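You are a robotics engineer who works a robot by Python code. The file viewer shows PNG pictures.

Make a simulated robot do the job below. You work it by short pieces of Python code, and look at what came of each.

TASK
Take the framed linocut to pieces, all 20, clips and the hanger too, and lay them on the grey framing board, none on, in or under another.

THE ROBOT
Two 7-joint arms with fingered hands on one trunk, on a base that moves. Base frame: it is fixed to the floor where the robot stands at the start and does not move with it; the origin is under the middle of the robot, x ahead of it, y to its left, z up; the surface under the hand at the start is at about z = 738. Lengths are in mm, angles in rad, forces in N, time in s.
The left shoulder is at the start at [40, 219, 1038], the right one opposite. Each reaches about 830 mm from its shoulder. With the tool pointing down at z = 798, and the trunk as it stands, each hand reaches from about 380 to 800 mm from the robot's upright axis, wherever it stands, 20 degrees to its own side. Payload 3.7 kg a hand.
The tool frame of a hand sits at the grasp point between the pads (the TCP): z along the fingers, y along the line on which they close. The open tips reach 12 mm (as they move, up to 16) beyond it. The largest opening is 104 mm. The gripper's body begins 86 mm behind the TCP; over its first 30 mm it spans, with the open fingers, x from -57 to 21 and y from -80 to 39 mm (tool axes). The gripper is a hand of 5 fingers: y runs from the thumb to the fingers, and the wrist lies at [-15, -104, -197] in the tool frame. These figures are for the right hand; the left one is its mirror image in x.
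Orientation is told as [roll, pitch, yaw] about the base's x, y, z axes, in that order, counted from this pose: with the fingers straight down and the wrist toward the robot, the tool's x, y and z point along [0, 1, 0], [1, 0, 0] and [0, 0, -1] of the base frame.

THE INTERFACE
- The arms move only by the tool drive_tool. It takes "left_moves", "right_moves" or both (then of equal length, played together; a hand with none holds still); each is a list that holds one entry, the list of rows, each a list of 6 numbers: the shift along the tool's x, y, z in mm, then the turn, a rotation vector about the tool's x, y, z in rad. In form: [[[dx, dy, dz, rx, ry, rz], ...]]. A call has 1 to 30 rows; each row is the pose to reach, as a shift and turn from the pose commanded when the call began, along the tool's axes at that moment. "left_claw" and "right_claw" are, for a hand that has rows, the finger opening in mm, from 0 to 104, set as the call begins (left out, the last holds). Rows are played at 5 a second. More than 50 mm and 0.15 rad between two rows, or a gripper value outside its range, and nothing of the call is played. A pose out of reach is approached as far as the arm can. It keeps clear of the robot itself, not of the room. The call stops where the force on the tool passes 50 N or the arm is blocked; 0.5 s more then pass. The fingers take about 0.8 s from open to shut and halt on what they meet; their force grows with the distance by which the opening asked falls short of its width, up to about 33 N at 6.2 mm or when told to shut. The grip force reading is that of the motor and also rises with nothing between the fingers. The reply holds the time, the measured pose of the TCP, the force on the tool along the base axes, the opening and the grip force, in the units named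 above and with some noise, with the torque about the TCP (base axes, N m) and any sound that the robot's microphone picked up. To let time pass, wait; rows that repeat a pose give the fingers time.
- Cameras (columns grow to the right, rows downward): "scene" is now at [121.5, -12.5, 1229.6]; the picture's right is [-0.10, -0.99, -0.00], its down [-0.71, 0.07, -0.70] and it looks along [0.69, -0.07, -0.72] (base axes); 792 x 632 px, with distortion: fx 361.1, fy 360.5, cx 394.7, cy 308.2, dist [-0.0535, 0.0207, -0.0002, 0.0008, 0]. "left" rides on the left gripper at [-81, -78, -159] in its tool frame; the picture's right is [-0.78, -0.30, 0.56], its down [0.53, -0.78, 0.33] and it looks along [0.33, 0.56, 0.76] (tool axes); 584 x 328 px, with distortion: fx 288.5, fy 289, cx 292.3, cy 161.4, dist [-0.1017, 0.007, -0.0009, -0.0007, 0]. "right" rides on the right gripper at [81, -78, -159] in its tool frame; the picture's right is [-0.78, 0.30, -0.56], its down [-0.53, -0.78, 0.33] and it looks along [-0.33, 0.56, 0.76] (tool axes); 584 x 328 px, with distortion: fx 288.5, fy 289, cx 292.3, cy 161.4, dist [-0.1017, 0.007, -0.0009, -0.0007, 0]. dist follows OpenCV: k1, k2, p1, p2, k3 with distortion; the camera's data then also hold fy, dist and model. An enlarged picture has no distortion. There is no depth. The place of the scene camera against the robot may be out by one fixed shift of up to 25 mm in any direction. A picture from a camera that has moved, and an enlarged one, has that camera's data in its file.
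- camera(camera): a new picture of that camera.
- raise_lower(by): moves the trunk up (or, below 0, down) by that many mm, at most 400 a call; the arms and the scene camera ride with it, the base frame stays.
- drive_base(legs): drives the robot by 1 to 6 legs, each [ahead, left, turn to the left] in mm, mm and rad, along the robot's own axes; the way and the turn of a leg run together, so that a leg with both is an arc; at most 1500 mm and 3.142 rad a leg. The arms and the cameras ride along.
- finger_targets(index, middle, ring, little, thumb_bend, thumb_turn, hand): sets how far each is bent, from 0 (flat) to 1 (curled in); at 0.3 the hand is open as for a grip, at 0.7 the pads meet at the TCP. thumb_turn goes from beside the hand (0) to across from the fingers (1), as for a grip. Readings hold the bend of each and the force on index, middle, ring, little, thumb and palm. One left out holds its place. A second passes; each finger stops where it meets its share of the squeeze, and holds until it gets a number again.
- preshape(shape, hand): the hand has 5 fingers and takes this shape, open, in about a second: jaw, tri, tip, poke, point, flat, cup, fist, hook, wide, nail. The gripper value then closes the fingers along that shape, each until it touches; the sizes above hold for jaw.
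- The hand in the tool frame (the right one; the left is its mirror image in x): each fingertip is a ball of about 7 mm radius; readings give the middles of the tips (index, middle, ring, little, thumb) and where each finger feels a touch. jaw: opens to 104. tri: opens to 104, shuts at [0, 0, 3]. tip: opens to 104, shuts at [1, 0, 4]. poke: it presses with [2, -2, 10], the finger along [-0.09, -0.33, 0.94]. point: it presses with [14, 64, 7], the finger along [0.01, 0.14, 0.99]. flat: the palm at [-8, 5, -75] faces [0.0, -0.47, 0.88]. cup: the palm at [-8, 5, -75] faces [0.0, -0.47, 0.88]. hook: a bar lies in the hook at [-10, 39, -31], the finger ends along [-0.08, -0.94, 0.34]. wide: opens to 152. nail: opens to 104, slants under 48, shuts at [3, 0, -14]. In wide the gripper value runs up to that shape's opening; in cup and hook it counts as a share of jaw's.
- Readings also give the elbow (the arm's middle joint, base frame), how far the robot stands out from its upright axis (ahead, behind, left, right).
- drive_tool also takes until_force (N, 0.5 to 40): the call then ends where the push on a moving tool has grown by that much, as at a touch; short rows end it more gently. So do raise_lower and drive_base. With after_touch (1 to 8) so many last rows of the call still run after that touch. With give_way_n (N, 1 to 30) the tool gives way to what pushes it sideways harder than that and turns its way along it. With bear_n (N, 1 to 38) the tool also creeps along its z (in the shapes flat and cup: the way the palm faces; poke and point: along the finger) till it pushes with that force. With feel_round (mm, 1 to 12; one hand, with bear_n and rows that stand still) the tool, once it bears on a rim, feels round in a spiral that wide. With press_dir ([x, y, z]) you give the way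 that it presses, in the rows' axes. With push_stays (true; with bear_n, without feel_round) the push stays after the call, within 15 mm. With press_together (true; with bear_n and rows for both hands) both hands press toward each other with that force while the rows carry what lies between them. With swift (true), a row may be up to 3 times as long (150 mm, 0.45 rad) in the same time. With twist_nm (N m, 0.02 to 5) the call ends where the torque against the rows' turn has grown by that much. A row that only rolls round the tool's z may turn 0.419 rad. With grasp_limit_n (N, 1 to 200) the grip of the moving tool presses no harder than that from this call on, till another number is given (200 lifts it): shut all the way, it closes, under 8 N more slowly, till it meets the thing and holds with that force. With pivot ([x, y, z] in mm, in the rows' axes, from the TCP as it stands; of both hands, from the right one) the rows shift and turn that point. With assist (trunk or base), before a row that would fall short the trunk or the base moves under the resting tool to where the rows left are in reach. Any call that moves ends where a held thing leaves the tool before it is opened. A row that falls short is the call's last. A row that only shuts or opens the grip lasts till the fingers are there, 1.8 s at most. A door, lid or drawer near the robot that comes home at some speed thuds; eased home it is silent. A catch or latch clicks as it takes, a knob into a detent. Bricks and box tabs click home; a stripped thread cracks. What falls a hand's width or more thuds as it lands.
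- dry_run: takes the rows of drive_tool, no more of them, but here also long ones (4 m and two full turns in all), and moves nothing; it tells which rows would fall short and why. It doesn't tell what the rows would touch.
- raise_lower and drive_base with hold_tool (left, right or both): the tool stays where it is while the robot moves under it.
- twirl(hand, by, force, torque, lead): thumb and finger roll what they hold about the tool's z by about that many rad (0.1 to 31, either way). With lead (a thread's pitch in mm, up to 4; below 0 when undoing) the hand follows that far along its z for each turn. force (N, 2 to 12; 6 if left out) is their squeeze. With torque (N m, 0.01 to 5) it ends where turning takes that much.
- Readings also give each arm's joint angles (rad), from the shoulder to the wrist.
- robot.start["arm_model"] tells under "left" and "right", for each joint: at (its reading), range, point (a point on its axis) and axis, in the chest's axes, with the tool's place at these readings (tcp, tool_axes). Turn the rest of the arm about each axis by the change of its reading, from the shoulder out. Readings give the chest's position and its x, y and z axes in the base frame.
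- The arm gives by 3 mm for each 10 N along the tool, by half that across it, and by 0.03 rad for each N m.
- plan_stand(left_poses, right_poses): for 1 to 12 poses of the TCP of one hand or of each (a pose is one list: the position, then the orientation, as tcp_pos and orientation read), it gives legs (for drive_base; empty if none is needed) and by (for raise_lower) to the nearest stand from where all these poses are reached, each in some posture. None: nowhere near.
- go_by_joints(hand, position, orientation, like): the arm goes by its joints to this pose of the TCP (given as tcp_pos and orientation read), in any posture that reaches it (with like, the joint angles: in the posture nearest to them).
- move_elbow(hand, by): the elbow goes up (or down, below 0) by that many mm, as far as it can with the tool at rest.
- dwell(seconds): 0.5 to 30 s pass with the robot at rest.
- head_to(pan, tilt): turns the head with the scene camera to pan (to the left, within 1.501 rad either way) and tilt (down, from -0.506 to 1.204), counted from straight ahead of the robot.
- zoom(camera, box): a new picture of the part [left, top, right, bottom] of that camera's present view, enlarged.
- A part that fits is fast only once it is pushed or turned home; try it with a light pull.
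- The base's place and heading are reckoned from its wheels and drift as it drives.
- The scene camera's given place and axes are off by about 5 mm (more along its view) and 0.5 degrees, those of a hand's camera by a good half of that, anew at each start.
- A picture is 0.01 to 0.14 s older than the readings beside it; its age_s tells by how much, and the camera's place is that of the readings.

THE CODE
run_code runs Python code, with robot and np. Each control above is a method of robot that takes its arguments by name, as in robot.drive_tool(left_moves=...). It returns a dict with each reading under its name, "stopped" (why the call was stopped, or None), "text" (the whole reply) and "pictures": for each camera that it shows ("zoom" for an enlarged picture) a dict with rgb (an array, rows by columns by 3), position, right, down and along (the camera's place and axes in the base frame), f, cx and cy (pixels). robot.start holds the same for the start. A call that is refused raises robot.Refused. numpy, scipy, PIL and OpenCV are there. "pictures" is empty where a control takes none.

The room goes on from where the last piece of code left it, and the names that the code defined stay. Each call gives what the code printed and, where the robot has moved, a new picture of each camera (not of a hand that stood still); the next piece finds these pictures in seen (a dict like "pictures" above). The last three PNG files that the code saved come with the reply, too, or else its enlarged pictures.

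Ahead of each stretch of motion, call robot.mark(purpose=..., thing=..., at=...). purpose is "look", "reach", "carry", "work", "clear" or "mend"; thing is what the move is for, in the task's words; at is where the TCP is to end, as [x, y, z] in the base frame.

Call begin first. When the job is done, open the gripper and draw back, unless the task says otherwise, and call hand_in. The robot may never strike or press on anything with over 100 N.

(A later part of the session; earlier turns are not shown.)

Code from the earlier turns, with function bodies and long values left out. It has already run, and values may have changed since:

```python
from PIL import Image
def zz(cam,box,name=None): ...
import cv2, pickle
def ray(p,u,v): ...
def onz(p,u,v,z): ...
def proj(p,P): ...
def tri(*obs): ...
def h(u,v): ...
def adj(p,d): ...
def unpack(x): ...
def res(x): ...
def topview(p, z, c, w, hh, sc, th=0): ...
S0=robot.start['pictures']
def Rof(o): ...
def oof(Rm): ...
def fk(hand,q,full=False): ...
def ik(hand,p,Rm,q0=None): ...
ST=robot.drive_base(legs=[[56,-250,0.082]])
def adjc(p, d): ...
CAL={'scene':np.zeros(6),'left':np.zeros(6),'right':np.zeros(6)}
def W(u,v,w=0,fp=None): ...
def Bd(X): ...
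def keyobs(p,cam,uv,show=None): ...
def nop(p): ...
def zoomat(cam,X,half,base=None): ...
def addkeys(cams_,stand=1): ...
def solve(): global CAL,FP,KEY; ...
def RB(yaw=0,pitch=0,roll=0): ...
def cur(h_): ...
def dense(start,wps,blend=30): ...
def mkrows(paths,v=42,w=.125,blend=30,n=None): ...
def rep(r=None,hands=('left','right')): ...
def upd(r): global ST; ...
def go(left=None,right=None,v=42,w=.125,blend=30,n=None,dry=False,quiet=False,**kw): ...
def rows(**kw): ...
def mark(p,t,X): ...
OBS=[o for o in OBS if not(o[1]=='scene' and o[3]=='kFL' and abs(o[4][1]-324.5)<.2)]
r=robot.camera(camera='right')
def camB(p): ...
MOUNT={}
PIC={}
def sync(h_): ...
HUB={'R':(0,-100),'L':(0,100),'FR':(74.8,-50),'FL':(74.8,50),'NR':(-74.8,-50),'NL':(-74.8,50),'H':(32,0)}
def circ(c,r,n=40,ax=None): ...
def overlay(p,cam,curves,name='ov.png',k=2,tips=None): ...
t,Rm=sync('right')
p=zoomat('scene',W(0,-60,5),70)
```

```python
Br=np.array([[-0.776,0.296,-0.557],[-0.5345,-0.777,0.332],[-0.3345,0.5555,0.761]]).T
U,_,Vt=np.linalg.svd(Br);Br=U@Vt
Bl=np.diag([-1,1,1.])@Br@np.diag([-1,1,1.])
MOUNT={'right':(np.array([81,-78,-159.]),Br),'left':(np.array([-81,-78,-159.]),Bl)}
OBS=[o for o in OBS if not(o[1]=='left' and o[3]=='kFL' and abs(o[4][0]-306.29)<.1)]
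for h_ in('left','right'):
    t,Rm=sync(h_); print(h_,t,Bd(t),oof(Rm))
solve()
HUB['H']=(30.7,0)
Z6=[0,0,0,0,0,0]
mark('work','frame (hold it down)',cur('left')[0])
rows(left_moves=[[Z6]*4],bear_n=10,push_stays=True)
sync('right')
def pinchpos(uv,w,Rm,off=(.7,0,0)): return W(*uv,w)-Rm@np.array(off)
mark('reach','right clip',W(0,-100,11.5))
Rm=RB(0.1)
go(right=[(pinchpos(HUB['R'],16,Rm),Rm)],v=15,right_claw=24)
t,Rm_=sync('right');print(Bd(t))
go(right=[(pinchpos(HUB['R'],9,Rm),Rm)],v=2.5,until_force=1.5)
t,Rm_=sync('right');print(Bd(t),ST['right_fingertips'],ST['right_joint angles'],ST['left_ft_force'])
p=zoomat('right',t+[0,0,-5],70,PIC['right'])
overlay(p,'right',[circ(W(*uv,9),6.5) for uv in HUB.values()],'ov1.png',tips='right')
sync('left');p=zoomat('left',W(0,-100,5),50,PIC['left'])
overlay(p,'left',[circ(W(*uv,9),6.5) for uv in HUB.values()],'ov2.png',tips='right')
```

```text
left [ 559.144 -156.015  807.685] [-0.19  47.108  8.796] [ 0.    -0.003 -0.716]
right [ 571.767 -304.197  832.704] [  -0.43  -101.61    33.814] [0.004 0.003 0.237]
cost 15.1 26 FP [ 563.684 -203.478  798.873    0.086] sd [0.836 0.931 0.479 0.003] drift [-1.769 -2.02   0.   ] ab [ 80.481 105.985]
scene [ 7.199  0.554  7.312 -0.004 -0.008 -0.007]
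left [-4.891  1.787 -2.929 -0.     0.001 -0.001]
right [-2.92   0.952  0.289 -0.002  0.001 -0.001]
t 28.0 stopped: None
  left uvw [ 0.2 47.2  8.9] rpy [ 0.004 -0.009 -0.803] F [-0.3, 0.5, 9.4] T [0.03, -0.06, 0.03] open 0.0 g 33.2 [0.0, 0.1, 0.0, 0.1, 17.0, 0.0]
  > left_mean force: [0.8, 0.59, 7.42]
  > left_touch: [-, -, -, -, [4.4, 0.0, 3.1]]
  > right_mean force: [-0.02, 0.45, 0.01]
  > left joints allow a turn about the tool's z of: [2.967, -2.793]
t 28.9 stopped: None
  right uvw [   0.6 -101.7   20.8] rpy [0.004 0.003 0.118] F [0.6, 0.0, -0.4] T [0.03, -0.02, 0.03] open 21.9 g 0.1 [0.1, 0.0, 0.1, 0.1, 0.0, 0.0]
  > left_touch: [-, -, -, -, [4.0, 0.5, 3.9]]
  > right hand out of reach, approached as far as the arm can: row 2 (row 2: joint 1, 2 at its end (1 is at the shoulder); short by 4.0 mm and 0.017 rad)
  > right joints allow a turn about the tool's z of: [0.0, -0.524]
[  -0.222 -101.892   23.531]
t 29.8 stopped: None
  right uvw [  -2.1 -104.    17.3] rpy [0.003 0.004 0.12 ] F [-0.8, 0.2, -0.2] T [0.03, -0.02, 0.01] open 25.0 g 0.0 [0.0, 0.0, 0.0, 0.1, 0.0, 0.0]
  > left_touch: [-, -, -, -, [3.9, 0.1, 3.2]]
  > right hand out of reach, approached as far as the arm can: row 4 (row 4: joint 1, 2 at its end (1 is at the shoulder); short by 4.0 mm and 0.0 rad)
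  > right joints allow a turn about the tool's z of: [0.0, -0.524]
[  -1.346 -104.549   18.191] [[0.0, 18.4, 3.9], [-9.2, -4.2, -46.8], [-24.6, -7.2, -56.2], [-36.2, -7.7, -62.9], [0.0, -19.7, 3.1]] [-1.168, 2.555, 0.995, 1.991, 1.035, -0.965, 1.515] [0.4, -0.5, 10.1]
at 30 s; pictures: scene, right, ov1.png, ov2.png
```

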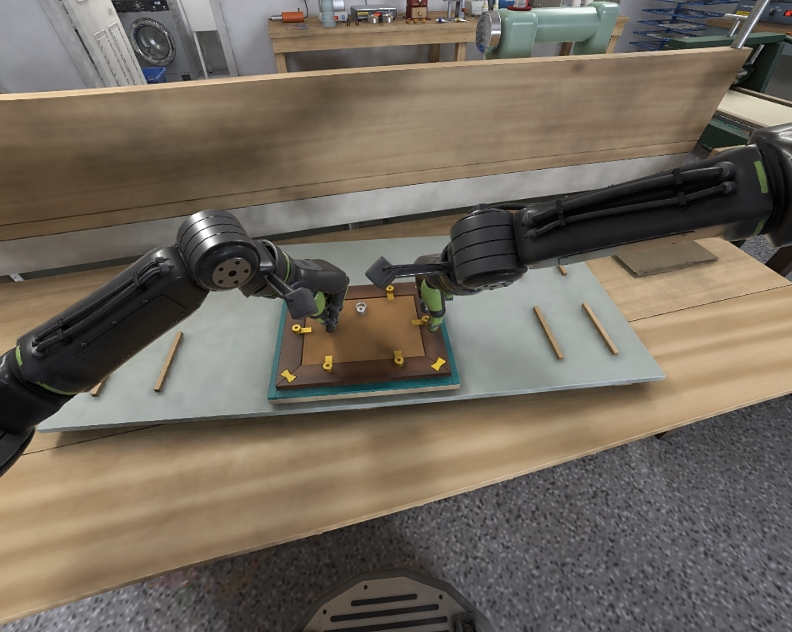

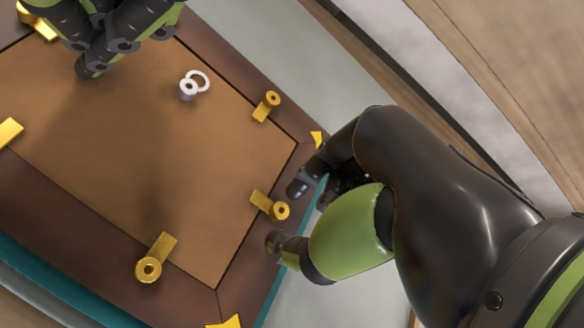

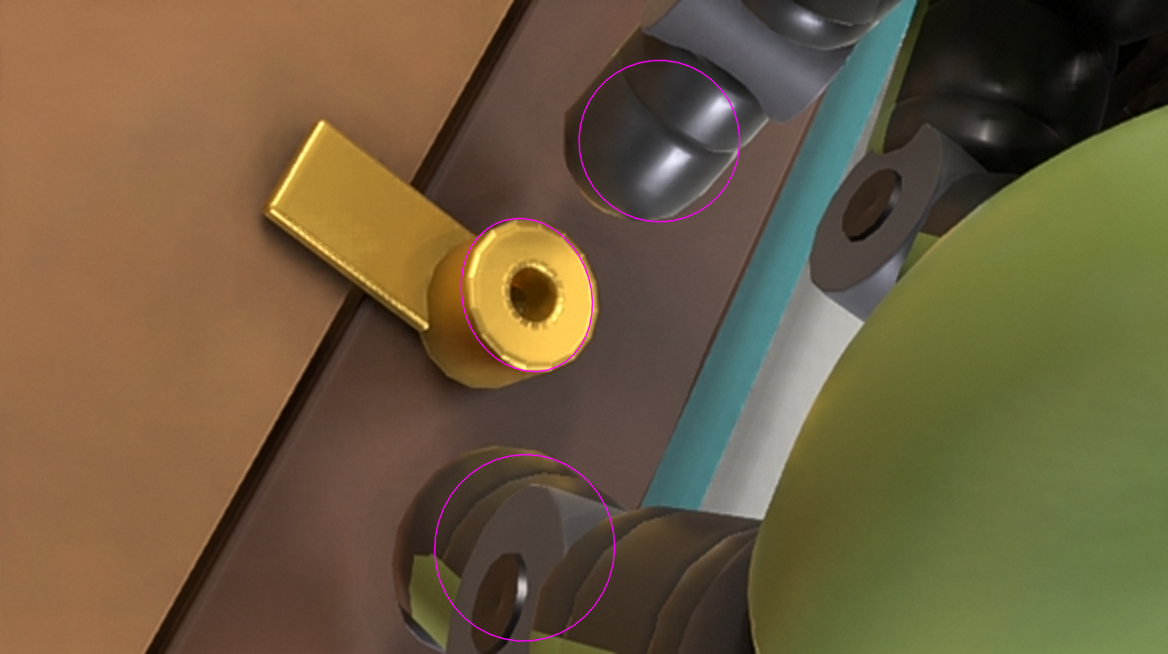

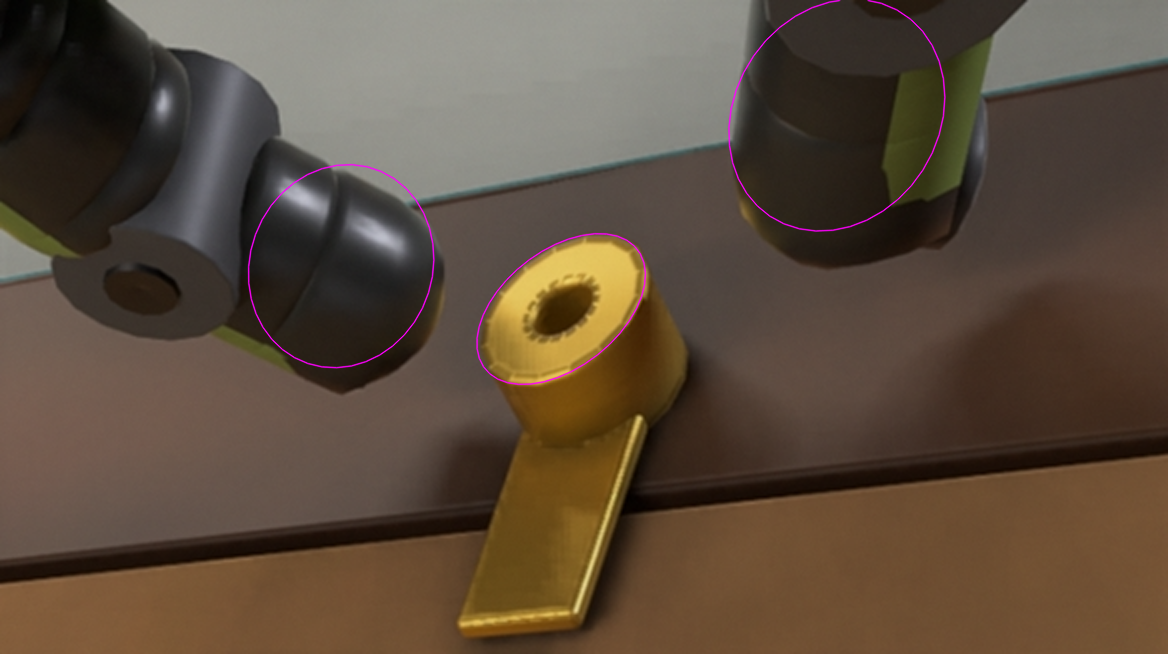

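```python
def tochest(p,Rm):
    A=np.array(ST['chest axes']).T; return A.T@(p-np.array(ST['chest position'])),A.T@Rm
def fromchest(p,Rm):
    A=np.array(ST['chest axes']).T; return A@p+np.array(ST['chest position']),A@Rm
qn=np.array([1.0,.6,-.9,1.85,1.0,-1.3,.9])
qc=np.array(ST['right_joint angles'])
for (a,ya) in[((0,-100,90),.1),((0,-200,90),.1),((-30,-300,90),.1)]:
  e0,qa=ik('right',*tochest(W(*a),RB(ya)),q0=qc)
  for qq in(qn,np.array([1.5,.8,-1.5,1.9,1.2,-1.1,1.2])):
    e,qb=ik('right',*tochest(W(0,-100,70),RB(.1)),q0=qq)
    print(a,round(e0,3),qa,round(e,3),qb)
    path=[]
    for s in np.linspace(0,1,7):
        p,Rm=fromchest(*fk('right',qa+(qb-qa)*s)); path.append(Bd(p).round(0).tolist())
    print('   ',path)
```

```text
(0, -100, 90) 0.0 [-1.102  2.516  1.159  1.971  1.225 -1.101  1.362] 0.0 [ 1.198  0.581 -1.022  1.98   0.81  -1.683  1.008]
    [[0.0, -100.0, 90.0], [20.0, -324.0, 152.0], [-37.0, -469.0, 146.0], [-74.0, -492.0, 74.0], [-50.0, -403.0, 12.0], [-9.0, -251.0, 16.0], [0.0, -100.0, 70.0]]
(0, -100, 90) 0.0 [-1.102  2.516  1.159  1.971  1.225 -1.101  1.362] 0.0 [ 1.645  0.685 -1.57   1.98   1.035 -1.361  1.25 ]
    [[0.0, -100.0, 90.0], [18.0, -327.0, 154.0], [-38.0, -464.0, 144.0], [-60.0, -464.0, 71.0], [-27.0, -349.0, 24.0], [-0.0, -199.0, 37.0], [0.0, -100.0, 70.0]]
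(0, -200, 90) 0.0 [-0.981  2.249  0.995  2.015  1.267 -0.977  1.126] 0.0 [ 1.198  0.581 -1.022  1.98   0.81  -1.683  1.008]
    [[0.0, -200.0, 90.0], [-12.0, -370.0, 119.0], [-55.0, -457.0, 92.0], [-68.0, -445.0, 34.0], [-41.0, -352.0, -0.0], [-8.0, -222.0, 17.0], [0.0, -100.0, 70.0]]
(0, -200, 90) 0.0 [-0.981  2.249  0.995  2.015  1.267 -0.977  1.126] 0.0 [ 1.645  0.685 -1.57   1.98   1.035 -1.361  1.25 ]
    [[0.0, -200.0, 90.0], [-13.0, -368.0, 120.0], [-51.0, -442.0, 91.0], [-51.0, -406.0, 38.0], [-22.0, -295.0, 17.0], [-4.0, -172.0, 37.0], [0.0, -100.0, 70.0]]
(-30, -300, 90) 0.0 [-0.916  1.901  0.971  2.063  1.316 -1.007  0.793] 0.0 [ 1.198  0.581 -1.022  1.98   0.81  -1.683  1.008]
    [[-30.0, -300.0, 90.0], [-55.0, -400.0, 83.0], [-77.0, -430.0, 45.0], [-69.0, -390.0, 5.0], [-39.0, -300.0, -6.0], [-11.0, -193.0, 20.0], [0.0, -100.0, 70.0]]
(-30, -300, 90) 0.0 [-0.916  1.901  0.971  2.063  1.316 -1.007  0.793] 0.0 [ 1.645  0.685 -1.57   1.98   1.035 -1.361  1.25 ]
    [[-30.0, -300.0, 90.0], [-53.0, -389.0, 83.0], [-65.0, -400.0, 47.0], [-49.0, -338.0, 17.0], [-23.0, -236.0, 18.0], [-10.0, -143.0, 41.0], [0.0, -100.0, 70.0]]
at 30 s; pictures: none, as the robot has not moved
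```

```python
mark('mend','right arm posture',W(0,-100,80))
sync('right')
go(right=[(W(0,-105,80),RB(.1)),(W(-30,-310,125),RB(.1))],blend=40)
try:
    r=upd(robot.go_by_joints(hand='right',position=list(map(float,W(0,-100,80))),orientation=list(map(float,oof(RB(.1)))),like=[1.6,0.68,-1.5,1.98,1.0,-1.4,1.25]))
    rep(r); print(ST['right_joint angles'],ST['right_elbow'])
except robot.Refused as e: print('refused',e)
```

```text
t 32.6 stopped: None
  right uvw [ -31.6 -308.8  126.2] rpy [ 0.003 -0.005  0.093] F [0.1, 0.1, 0.2] T [-0.04, 0.01, -0.01] open 25.0 g 0.1 [0.0, 0.0, 0.0, 0.0, 0.0, 0.0]
  > left_touch: [-, -, -, -, [3.4, 0.4, 1.8]]
  > right joints allow a turn about the tool's z of: [2.269, -2.793]
t 38.1 stopped: None
  left uvw [ 1.4 46.8  9.5] rpy [ 0.002 -0.011 -0.803] F [0.8, 0.1, 9.6] T [0.0, -0.02, -0.03] open 0.0 g 33.1 [0.0, 0.1, 0.0, 0.0, 15.9, 0.0]
  right uvw [  -0.5 -101.1   80.8] rpy [0.001 0.004 0.1  ] F [1.2, -0.7, 0.3] T [0.02, 0.02, -0.02] open 25.0 g 0.0 [0.0, 0.0, 0.0, 0.0, 0.0, 0.0]
  > left_touch: [-, -, -, -, [3.7, 0.8, 2.6]]
[1.574, 0.675, -1.443, 1.977, 1.026, -1.449, 1.201] [398.9, -619.7, 1040.2]
at 38 s; pictures: scene, right
```

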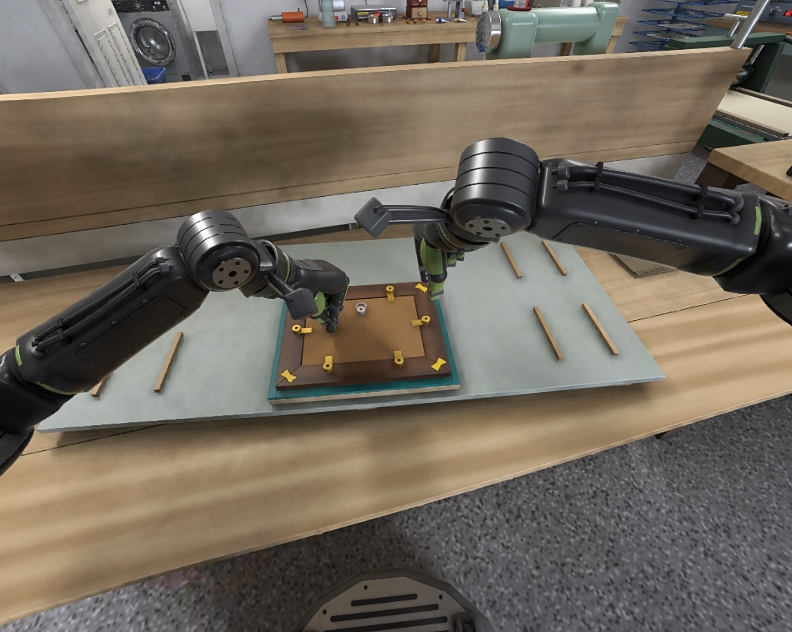

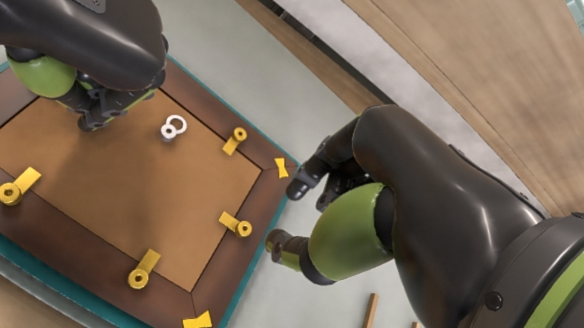

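```python
addkeys(['right']); solve()
def pinchpos(uv,w,Rm,h_='right'): return W(*uv,w)-Rm@np.array([.8 if h_=='right' else -.8,0,0])
sync('right'); Rm=RB(.1)
mark('reach','right clip',W(0,-100,11.5))
go(right=[(pinchpos(HUB['R'],17,Rm),Rm)],v=25)
t,Rm_=sync('right');print(Bd(t))
go(right=[(pinchpos(HUB['R'],8,Rm),Rm)],v=2.5,until_force=1.5)
t,Rm_=sync('right');print(Bd(t),ST['right_fingertips'],ST['right_joint angles'],ST['left_ft_force'])
p=zoomat('right',t+[0,0,-5],70,PIC['right'])
overlay(p,'right',[circ(W(*uv,9),6.5) for uv in HUB.values()],'ov1.png',tips='right')
sync('left');p=zoomat('left',W(0,-100,5),50,PIC['left'])
overlay(p,'left',[circ(W(*uv,9),6.5) for uv in HUB.values()],'ov2.png',tips='right')
```

```text
1 right kFL None
1 right kFR (array([295.166, 171.113]), np.float64(204.2))
1 right kNR (array([298.94 , 286.774]), np.float64(193.28))
cost 18.7 28 FP [ 563.531 -202.76   798.917    0.085] sd [0.815 0.874 0.477 0.002] drift [-1.886 -1.712  0.001] ab [ 80.292 105.815]
scene [ 6.183  0.374  8.095 -0.004 -0.007 -0.007]
left [-4.64   2.172 -2.659 -0.001 -0.    -0.   ]
right [-3.54  -0.31   0.564 -0.003 -0.    -0.002]
t 39.5 stopped: None
  right uvw [  2.1 -99.6  13.7] rpy [-0.002  0.004  0.103] F [-0.5, 0.1, 0.2] T [-0.01, 0.02, -0.01] open 25.0 g 0.1 [0.0, 0.0, 0.1, 0.0, 0.0, 0.0]
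  > left_touch: [-, -, -, -, [2.7, 1.6, 2.4]]
  > right joints allow a turn about the tool's z of: [2.094, -3.665]
[ -0.287 -99.728  15.929]
t 40.8 stopped: stopped in row 4 (right hand): the force on the tool changed by as much as was asked; the commanded pose now lies on the row's line, as far along as the tool got
  right uvw [   2.  -100.9   11.2] rpy [-0.002 -0.007  0.094] F [-0.1, 0.2, 0.3] T [0.01, -0.01, -0.02] open 24.9 g 0.0 [0.1, 0.1, 0.0, 0.1, 0.3, 0.0]
  > left_touch: [-, -, -, -, [2.8, 0.0, 1.7]]
  > right_touch: [-, -, -, -, [4.4, -23.6, 11.5]]
  > right joints allow a turn about the tool's z of: [2.094, -3.665]
  > stopped in row 4 (right hand): the force on the tool changed by as much as was asked; the commanded pose now lies on the row's line, as far along as the tool got
[   1.388 -100.259   12.419] [[0.0, 18.4, 3.9], [-9.2, -4.2, -46.8], [-24.6, -7.2, -56.2], [-36.2, -7.7, -62.9], [0.0, -19.7, 3.1]] [1.433, 0.672, -1.51, 1.976, 0.846, -1.367, 1.258] [-0.8, -1.1, 10.5]
at 41 s; pictures: scene, right, ov1.png, ov2.png
```

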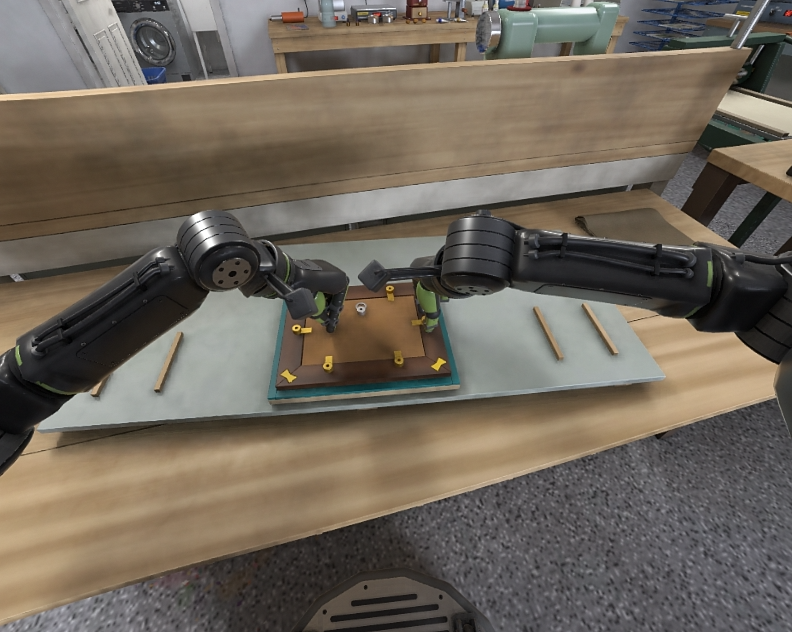

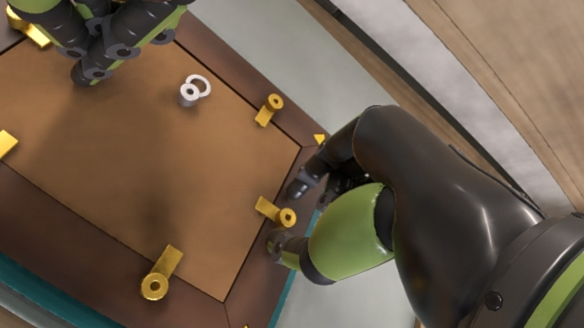

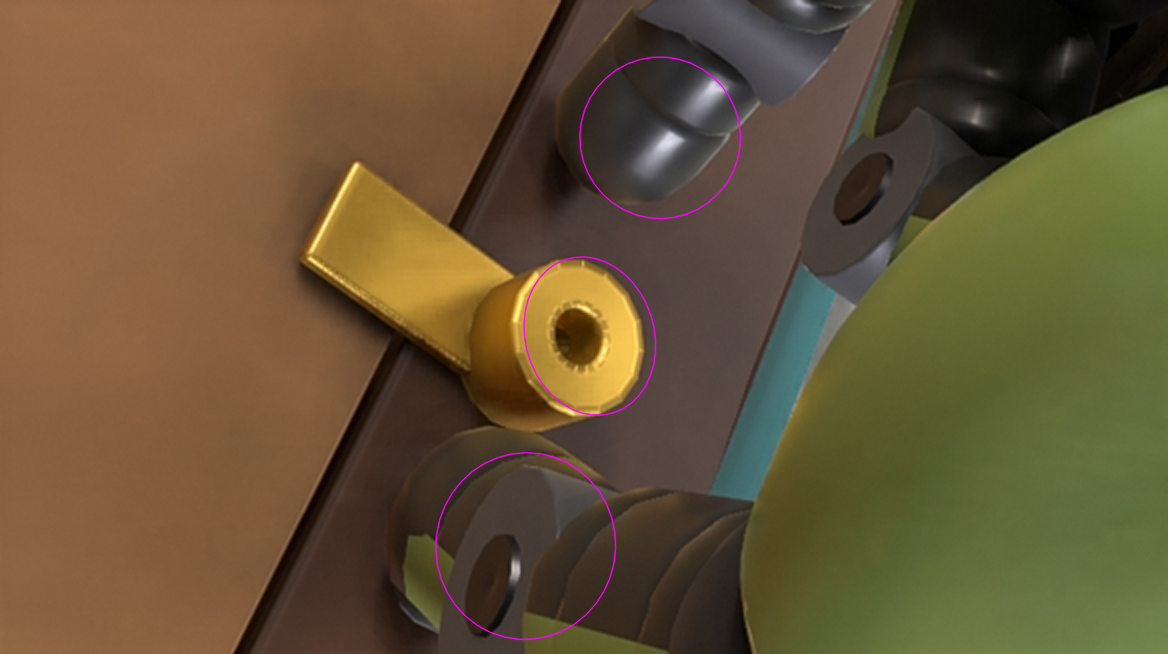

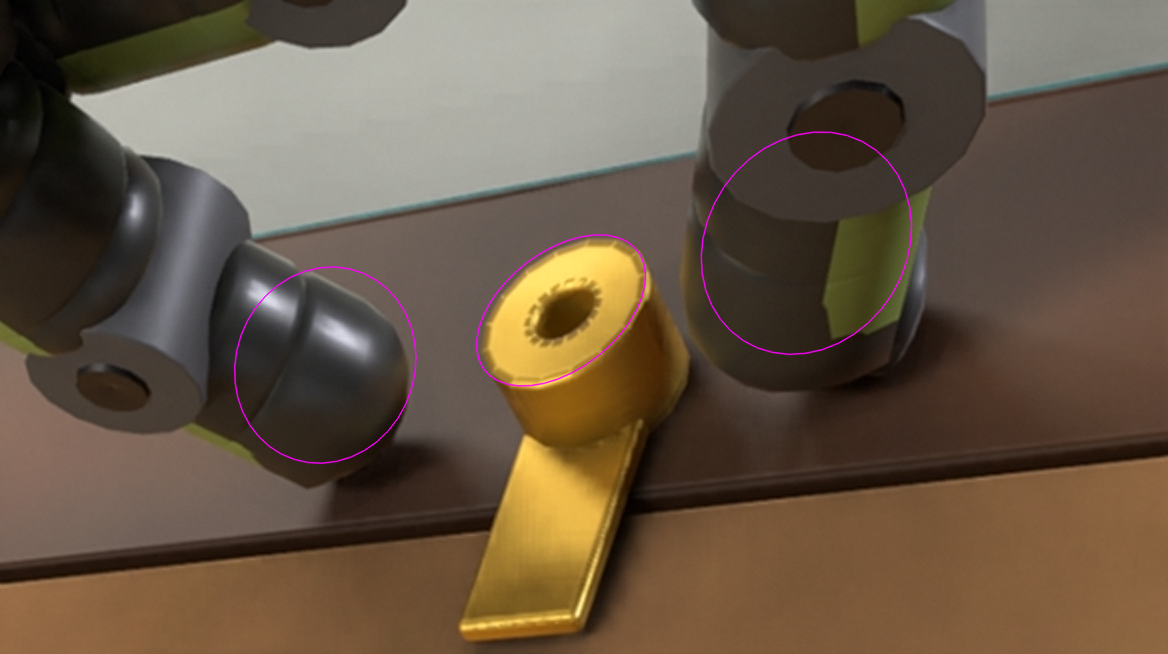

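```python
mark('work','right clip',W(0,-100,30))
rows(right_moves=[[Z6]],right_claw=0,grasp_limit_n=14)
print(ST['right_fingertips'],ST['right_touch'] if 'right_touch' in ST else None)
sync('right');p=zoomat('right',cur('right')[0]+[0,0,-5],70,PIC['right']);Image.fromarray(p['rgb']).save('a.png')
rows(right_moves=[[[0,0,-1.5*i,0,0,0] for i in range(1,11)]],until_force=7)
t,_=sync('right');print(Bd(t),ST['left_ft_force'])
p=zoomat('right',t+[0,0,-5],70,PIC['right']);Image.fromarray(p['rgb']).save('b.png')
sync('left');p=zoomat('left',W(0,-100,5),50,PIC['left']);Image.fromarray(p['rgb']).save('c.png')
```

```text
t 42.5 stopped: None
  right uvw [   1.6 -100.4   11.2] rpy [-0.002 -0.007  0.094] F [-1.5, 0.8, 1.3] T [0.0, 0.02, -0.03] open 8.5 g 6.0 [5.6, 0.1, 0.0, 0.0, 8.5, 0.1]
  > left_mean force: [0.34, -0.23, 9.78]
  > left_touch: [-, -, -, -, [2.3, 0.8, 1.7]]
  > right_mean force: [-0.71, 0.18, 0.64]
  > right_touch: [[-0.6, 4.4, 4.5], -, -, -, [-1.2, -8.9, 4.4]]
  > right joints allow a turn about the tool's z of: [2.094, -3.665]
[[2.3, 9.6, 4.3], [-8.6, -2.0, -51.3], [-24.5, -7.1, -60.2], [-36.0, -6.9, -66.1], [0.4, -13.2, 2.8]] [[-0.6, 4.4, 4.5], None, None, None, [-1.2, -8.9, 4.4]]
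t 44.6 stopped: stopped in row 8 (right hand): the held thing left the tool; the commanded pose is now the measured one
  right uvw [   1.9 -100.4   18.4] rpy [-0.002 -0.007  0.094] F [0.6, 0.1, 0.3] T [0.01, 0.0, -0.03] open 0.1 g 7.2 [0.1, 0.0, 0.0, 0.1, 0.1, 0.0]
  > left_touch: [-, -, -, -, [2.7, 0.2, 2.0]]
  > right joints allow a turn about the tool's z of: [2.094, -3.665]
  > stopped in row 8 (right hand): the held thing left the tool; the commanded pose is now the measured one
[   0.912 -101.026   20.632] [0.2, -0.3, 10.9]
at 47 s; pictures: scene, right, a.png, b.png, c.png
```

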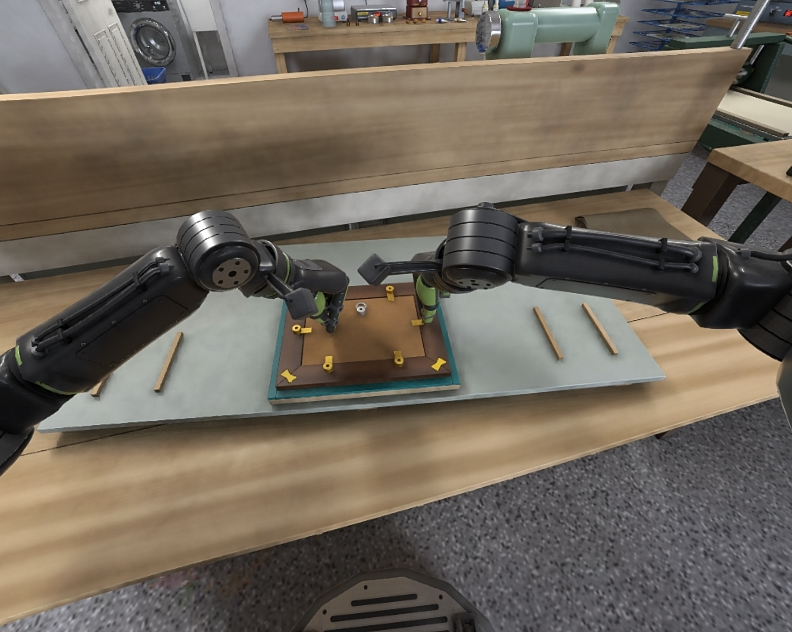

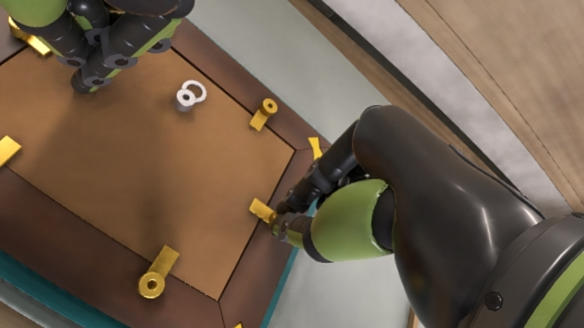

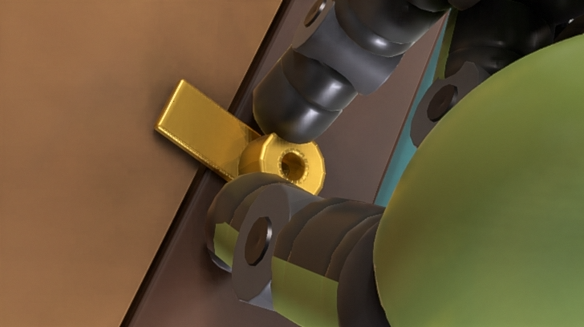

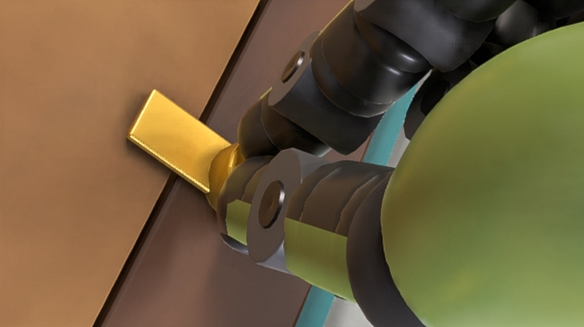

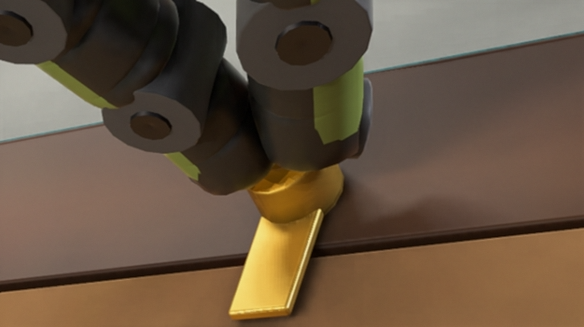

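```python
mark('mend','right clip',W(0,-100,20))
r=upd(robot.preshape(shape='nail',hand='right')); print(ST['right_opening'],ST['right_fingertips'])
sync('right'); Rm=RB(.1)
go(right=[(W(0,-100,17)-Rm@np.array([2.5,0,0]),Rm)],n=4,right_claw=24,grasp_limit_n=200)
t,_=sync('right');print(Bd(t),ST['right_fingertips'],ST['right_bend'])
p=zoomat('right',t+[0,0,0],90,PIC['right'])
overlay(p,'right',[circ(W(*uv,9),6.5) for uv in HUB.values()],'ov1.png',tips='right')
sync('left');p=zoomat('left',W(0,-100,15),70,PIC['left'])
overlay(p,'left',[circ(W(*uv,9),6.5) for uv in HUB.values()],'ov2.png',tips='right')
```

```text
95.9 [[0.2, 53.0, 4.0], [-9.4, -3.7, -46.8], [-24.9, -6.9, -55.7], [-37.0, -8.0, -62.3], [-0.7, -56.1, 3.7]]
t 49.9 stopped: None
  right uvw [   1.3 -101.6   16.2] rpy [0.003 0.004 0.103] F [-0.8, 0.5, 0.2] T [0.0, -0.02, -0.01] open 36.7 g 0.0 [0.1, 0.1, 0.1, 0.0, 0.0, 0.0]
  > left_touch: [-, -, -, -, [2.1, 0.6, 2.1]]
  > right joints allow a turn about the tool's z of: [2.094, -3.665]
[   1.128 -102.714   18.474] [[1.9, 22.0, -13.5], [-9.4, -3.7, -46.8], [-24.9, -6.9, -55.7], [-37.0, -8.0, -62.3], [2.8, -22.8, -14.5]] [0.7, 0.93, 0.95, 0.96, 0.43, 1.0]
at 50 s; pictures: scene, right, ov1.png, ov2.png
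```

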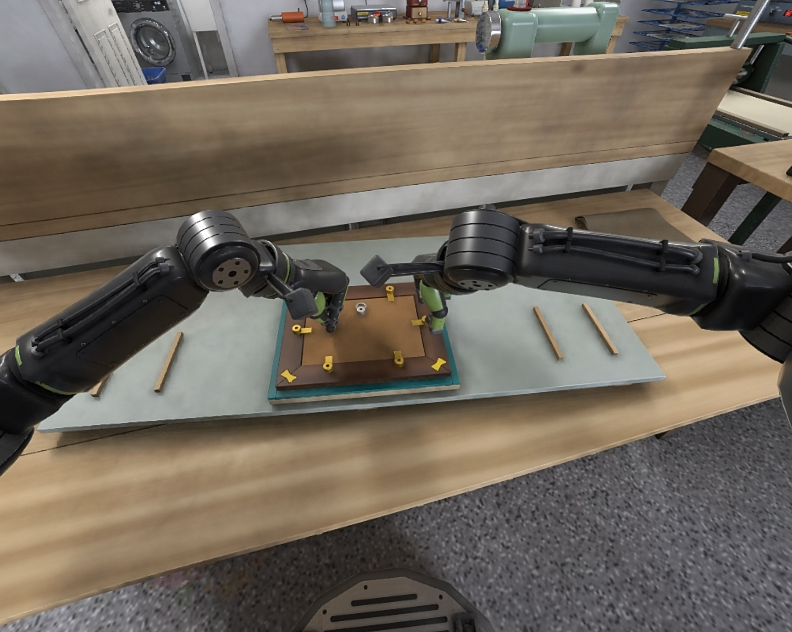

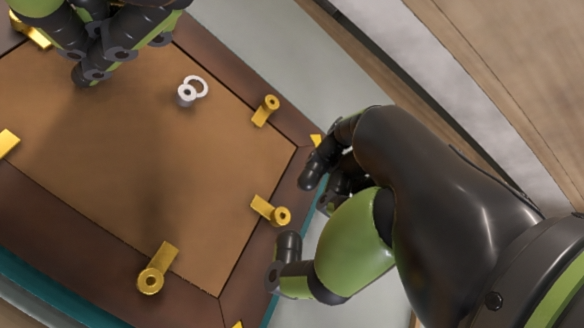

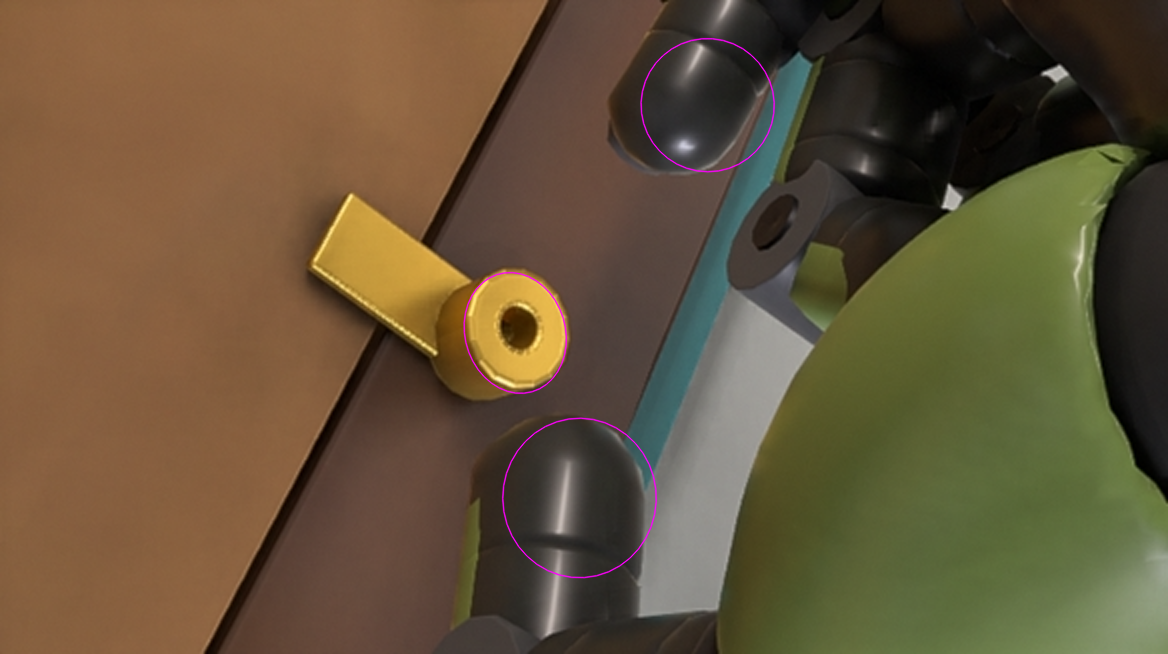

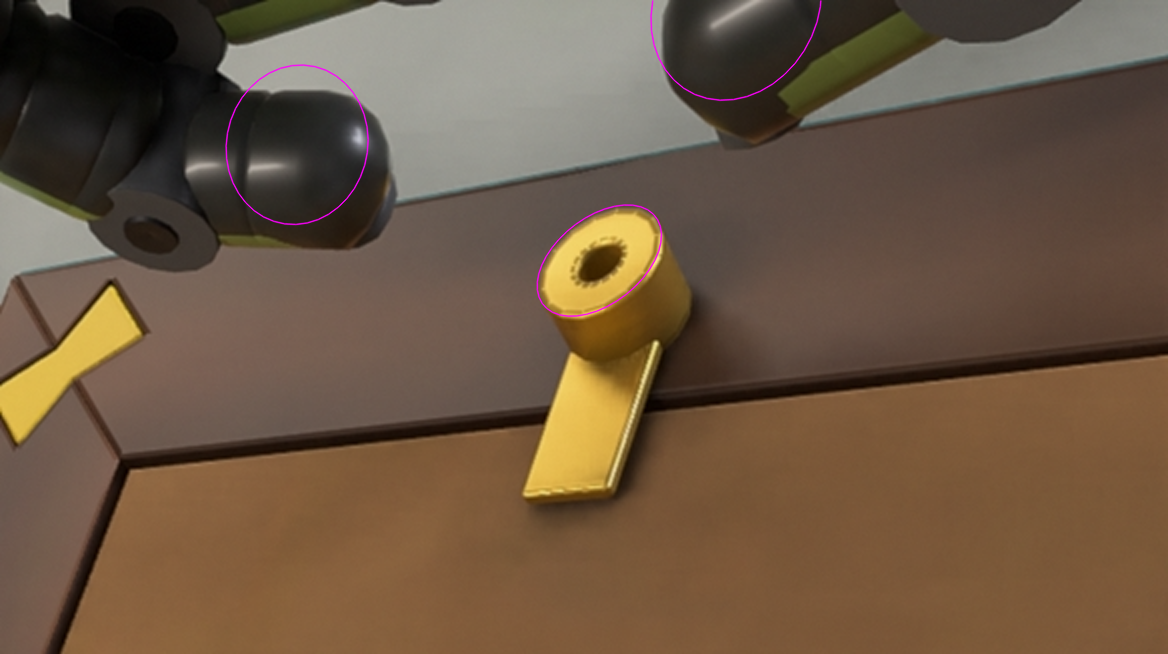

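```python
def npos(uv,w,Rm,h_='right'): return W(*uv,w)-Rm@np.array([2.8 if h_=='right' else -2.8,-.4,0])
mark('reach','right clip',W(0,-100,-5))
sync('right');Rm=RB(.1)
go(right=[(npos(HUB['R'],0,Rm),Rm)],v=10)
sync('right')
go(right=[(npos(HUB['R'],-10,Rm),Rm)],v=2.5,until_force=2)
t,_=sync('right');print(Bd(t),ST['right_fingertips'])
mark('work','right clip',W(0,-100,15))
rows(right_moves=[[Z6]*4],right_claw=0,bear_n=3,grasp_limit_n=25)
t,_=sync('right');print(Bd(t),ST['right_fingertips'])
p=zoomat('right',t+[0,0,5],70,PIC['right']);Image.fromarray(p['rgb']).resize((1168,654)).save('a.png')
sync('left');p=zoomat('left',W(0,-100,5),50,PIC['left']);Image.fromarray(p['rgb']).resize((1168,654)).save('c.png')
```

```text
t 51.3 stopped: None
  right uvw [   1.2 -101.5   -0.9] rpy [0.    0.003 0.102] F [1.3, -0.2, 0.0] T [0.0, -0.03, 0.02] open 24.5 g 0.0 [0.0, 0.0, 0.0, 0.0, 0.0, 0.0]
  > left_touch: [-, -, -, -, [3.0, 0.2, 1.4]]
  > right joints allow a turn about the tool's z of: [2.094, -3.665]
t 53.0 stopped: stopped in row 6 (right hand): the force on the tool changed by as much as was asked; the commanded pose now lies on the row's line, as far along as the tool got
  right uvw [   2.  -102.2   -7. ] rpy [-0.001 -0.008  0.091] F [-0.2, -0.4, 1.0] T [0.02, 0.01, 0.0] open 23.3 g 0.1 [1.6, 0.0, 0.0, 0.0, 0.1, 0.0]
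  > left_touch: [-, -, -, -, [3.5, -0.1, 1.7]]
  > right_touch: [[6.2, 13.4, -7.0], -, -, -, -]
  > right joints allow a turn about the tool's z of: [2.094, -3.665]
  > stopped in row 6 (right hand): the force on the tool changed by as much as was asked; the commanded pose now lies on the row's line, as far along as the tool got
[   0.482 -103.488   -5.667] [[3.2, 18.9, -13.5], [-8.0, -4.0, -47.0], [-24.9, -6.7, -55.0], [-36.3, -7.9, -62.1], [1.9, -19.9, -15.0]]
t 55.0 stopped: None
  right uvw [   2.  -102.7   -7.5] rpy [-0.002 -0.01   0.09 ] F [1.6, -1.5, 3.5] T [0.07, -0.1, -0.01] open 6.9 g 25.7 [24.3, 0.1, 0.1, 0.0, 19.5, 0.0]
  > left_mean force: [-0.08, -0.01, 9.98]
  > left_touch: [-, -, -, -, [2.5, 0.6, 2.8]]
  > right_mean force: [0.94, -0.79, 3.34]
  > right_touch: [[1.9, 6.7, -8.2], -, -, -, [3.5, -6.3, -11.1]]
  > right joints allow a turn about the tool's z of: [2.094, -3.665]
[   3.088 -103.141   -6.114] [[3.6, 9.9, -12.8], [-8.7, -4.0, -55.5], [-24.5, -7.2, -63.0], [-36.6, -7.2, -67.8], [3.7, -13.2, -14.8]]
at 55 s; pictures: scene, right, a.png, c.png
```

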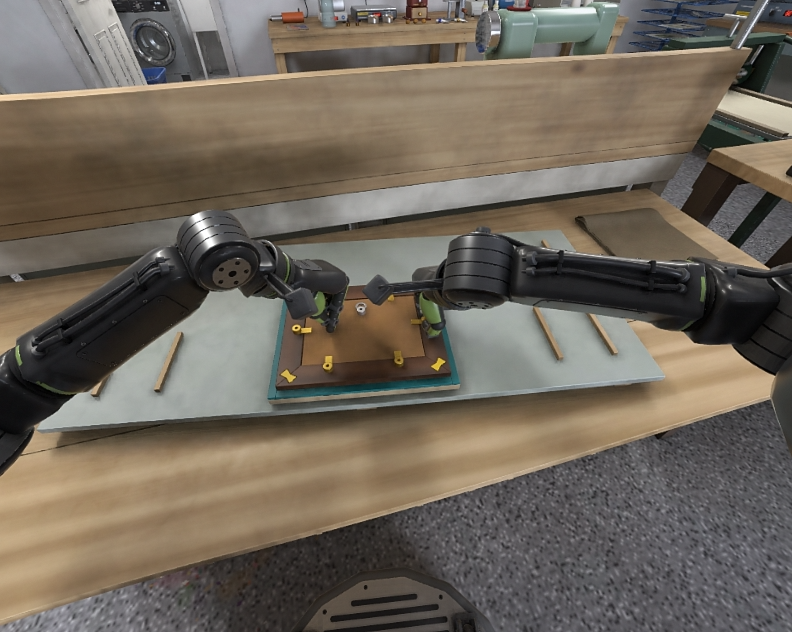

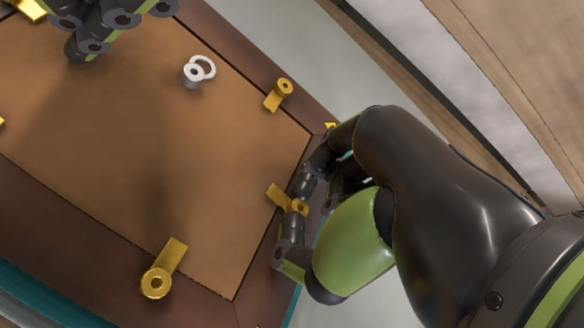

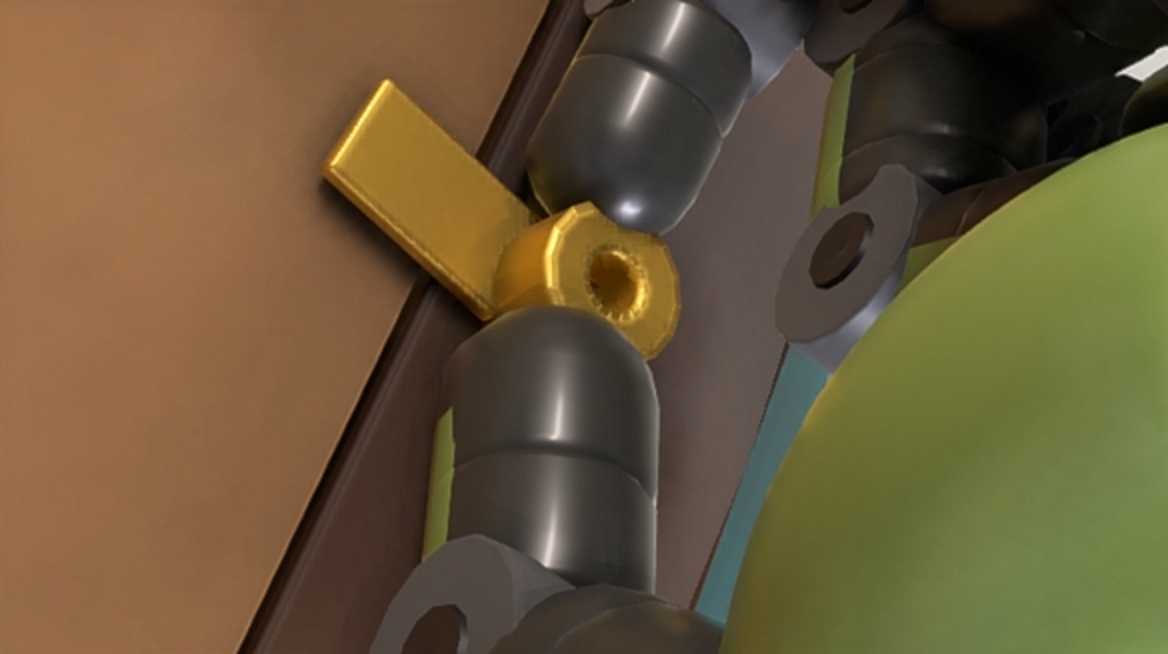

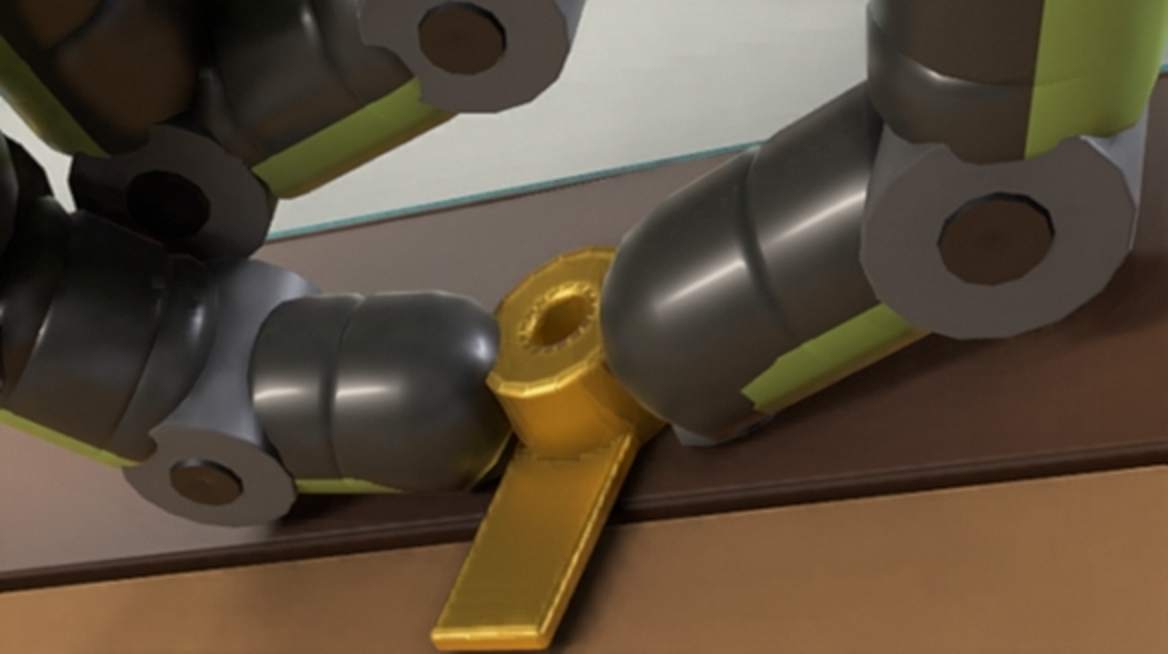

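```python
rows(right_moves=[[[0,0,-1.5*i,0,0,0] for i in range(1,10)]],until_force=11)
t,_=sync('right');print(Bd(t),ST['left_ft_force'],ST['right_fingertips'])
p=zoomat('right',t+[0,0,5],70,PIC['right']);Image.fromarray(p['rgb']).resize((1168,654)).save('a.png')
sync('left');p=zoomat('left',W(0,-100,10),60,PIC['left']);Image.fromarray(p['rgb']).resize((1168,654)).save('c.png')
```

```text
t 57.1 stopped: None
  right uvw [   1.7 -103.1    4.5] rpy [-0.001 -0.009  0.093] F [0.0, 0.6, 0.4] T [0.0, 0.01, -0.02] open 6.5 g 11.6 [10.0, 0.0, 0.1, 0.0, 9.6, 0.0]
  > left_touch: [-, -, -, -, [2.9, -0.2, 1.6]]
  > right_touch: [[0.0, 6.0, -9.9], -, -, -, [3.1, -6.4, -12.0]]
  > right joints allow a turn about the tool's z of: [2.094, -3.665]
  > heard: pop
[   1.532 -103.082    7.417] [0.3, -0.9, 10.0] [[2.8, 10.0, -12.8], [-7.3, -2.5, -59.5], [-25.4, -4.0, -66.1], [-35.8, -4.6, -71.3], [2.4, -12.7, -15.3]]
at 57 s; pictures: scene, right, a.png, c.png
```

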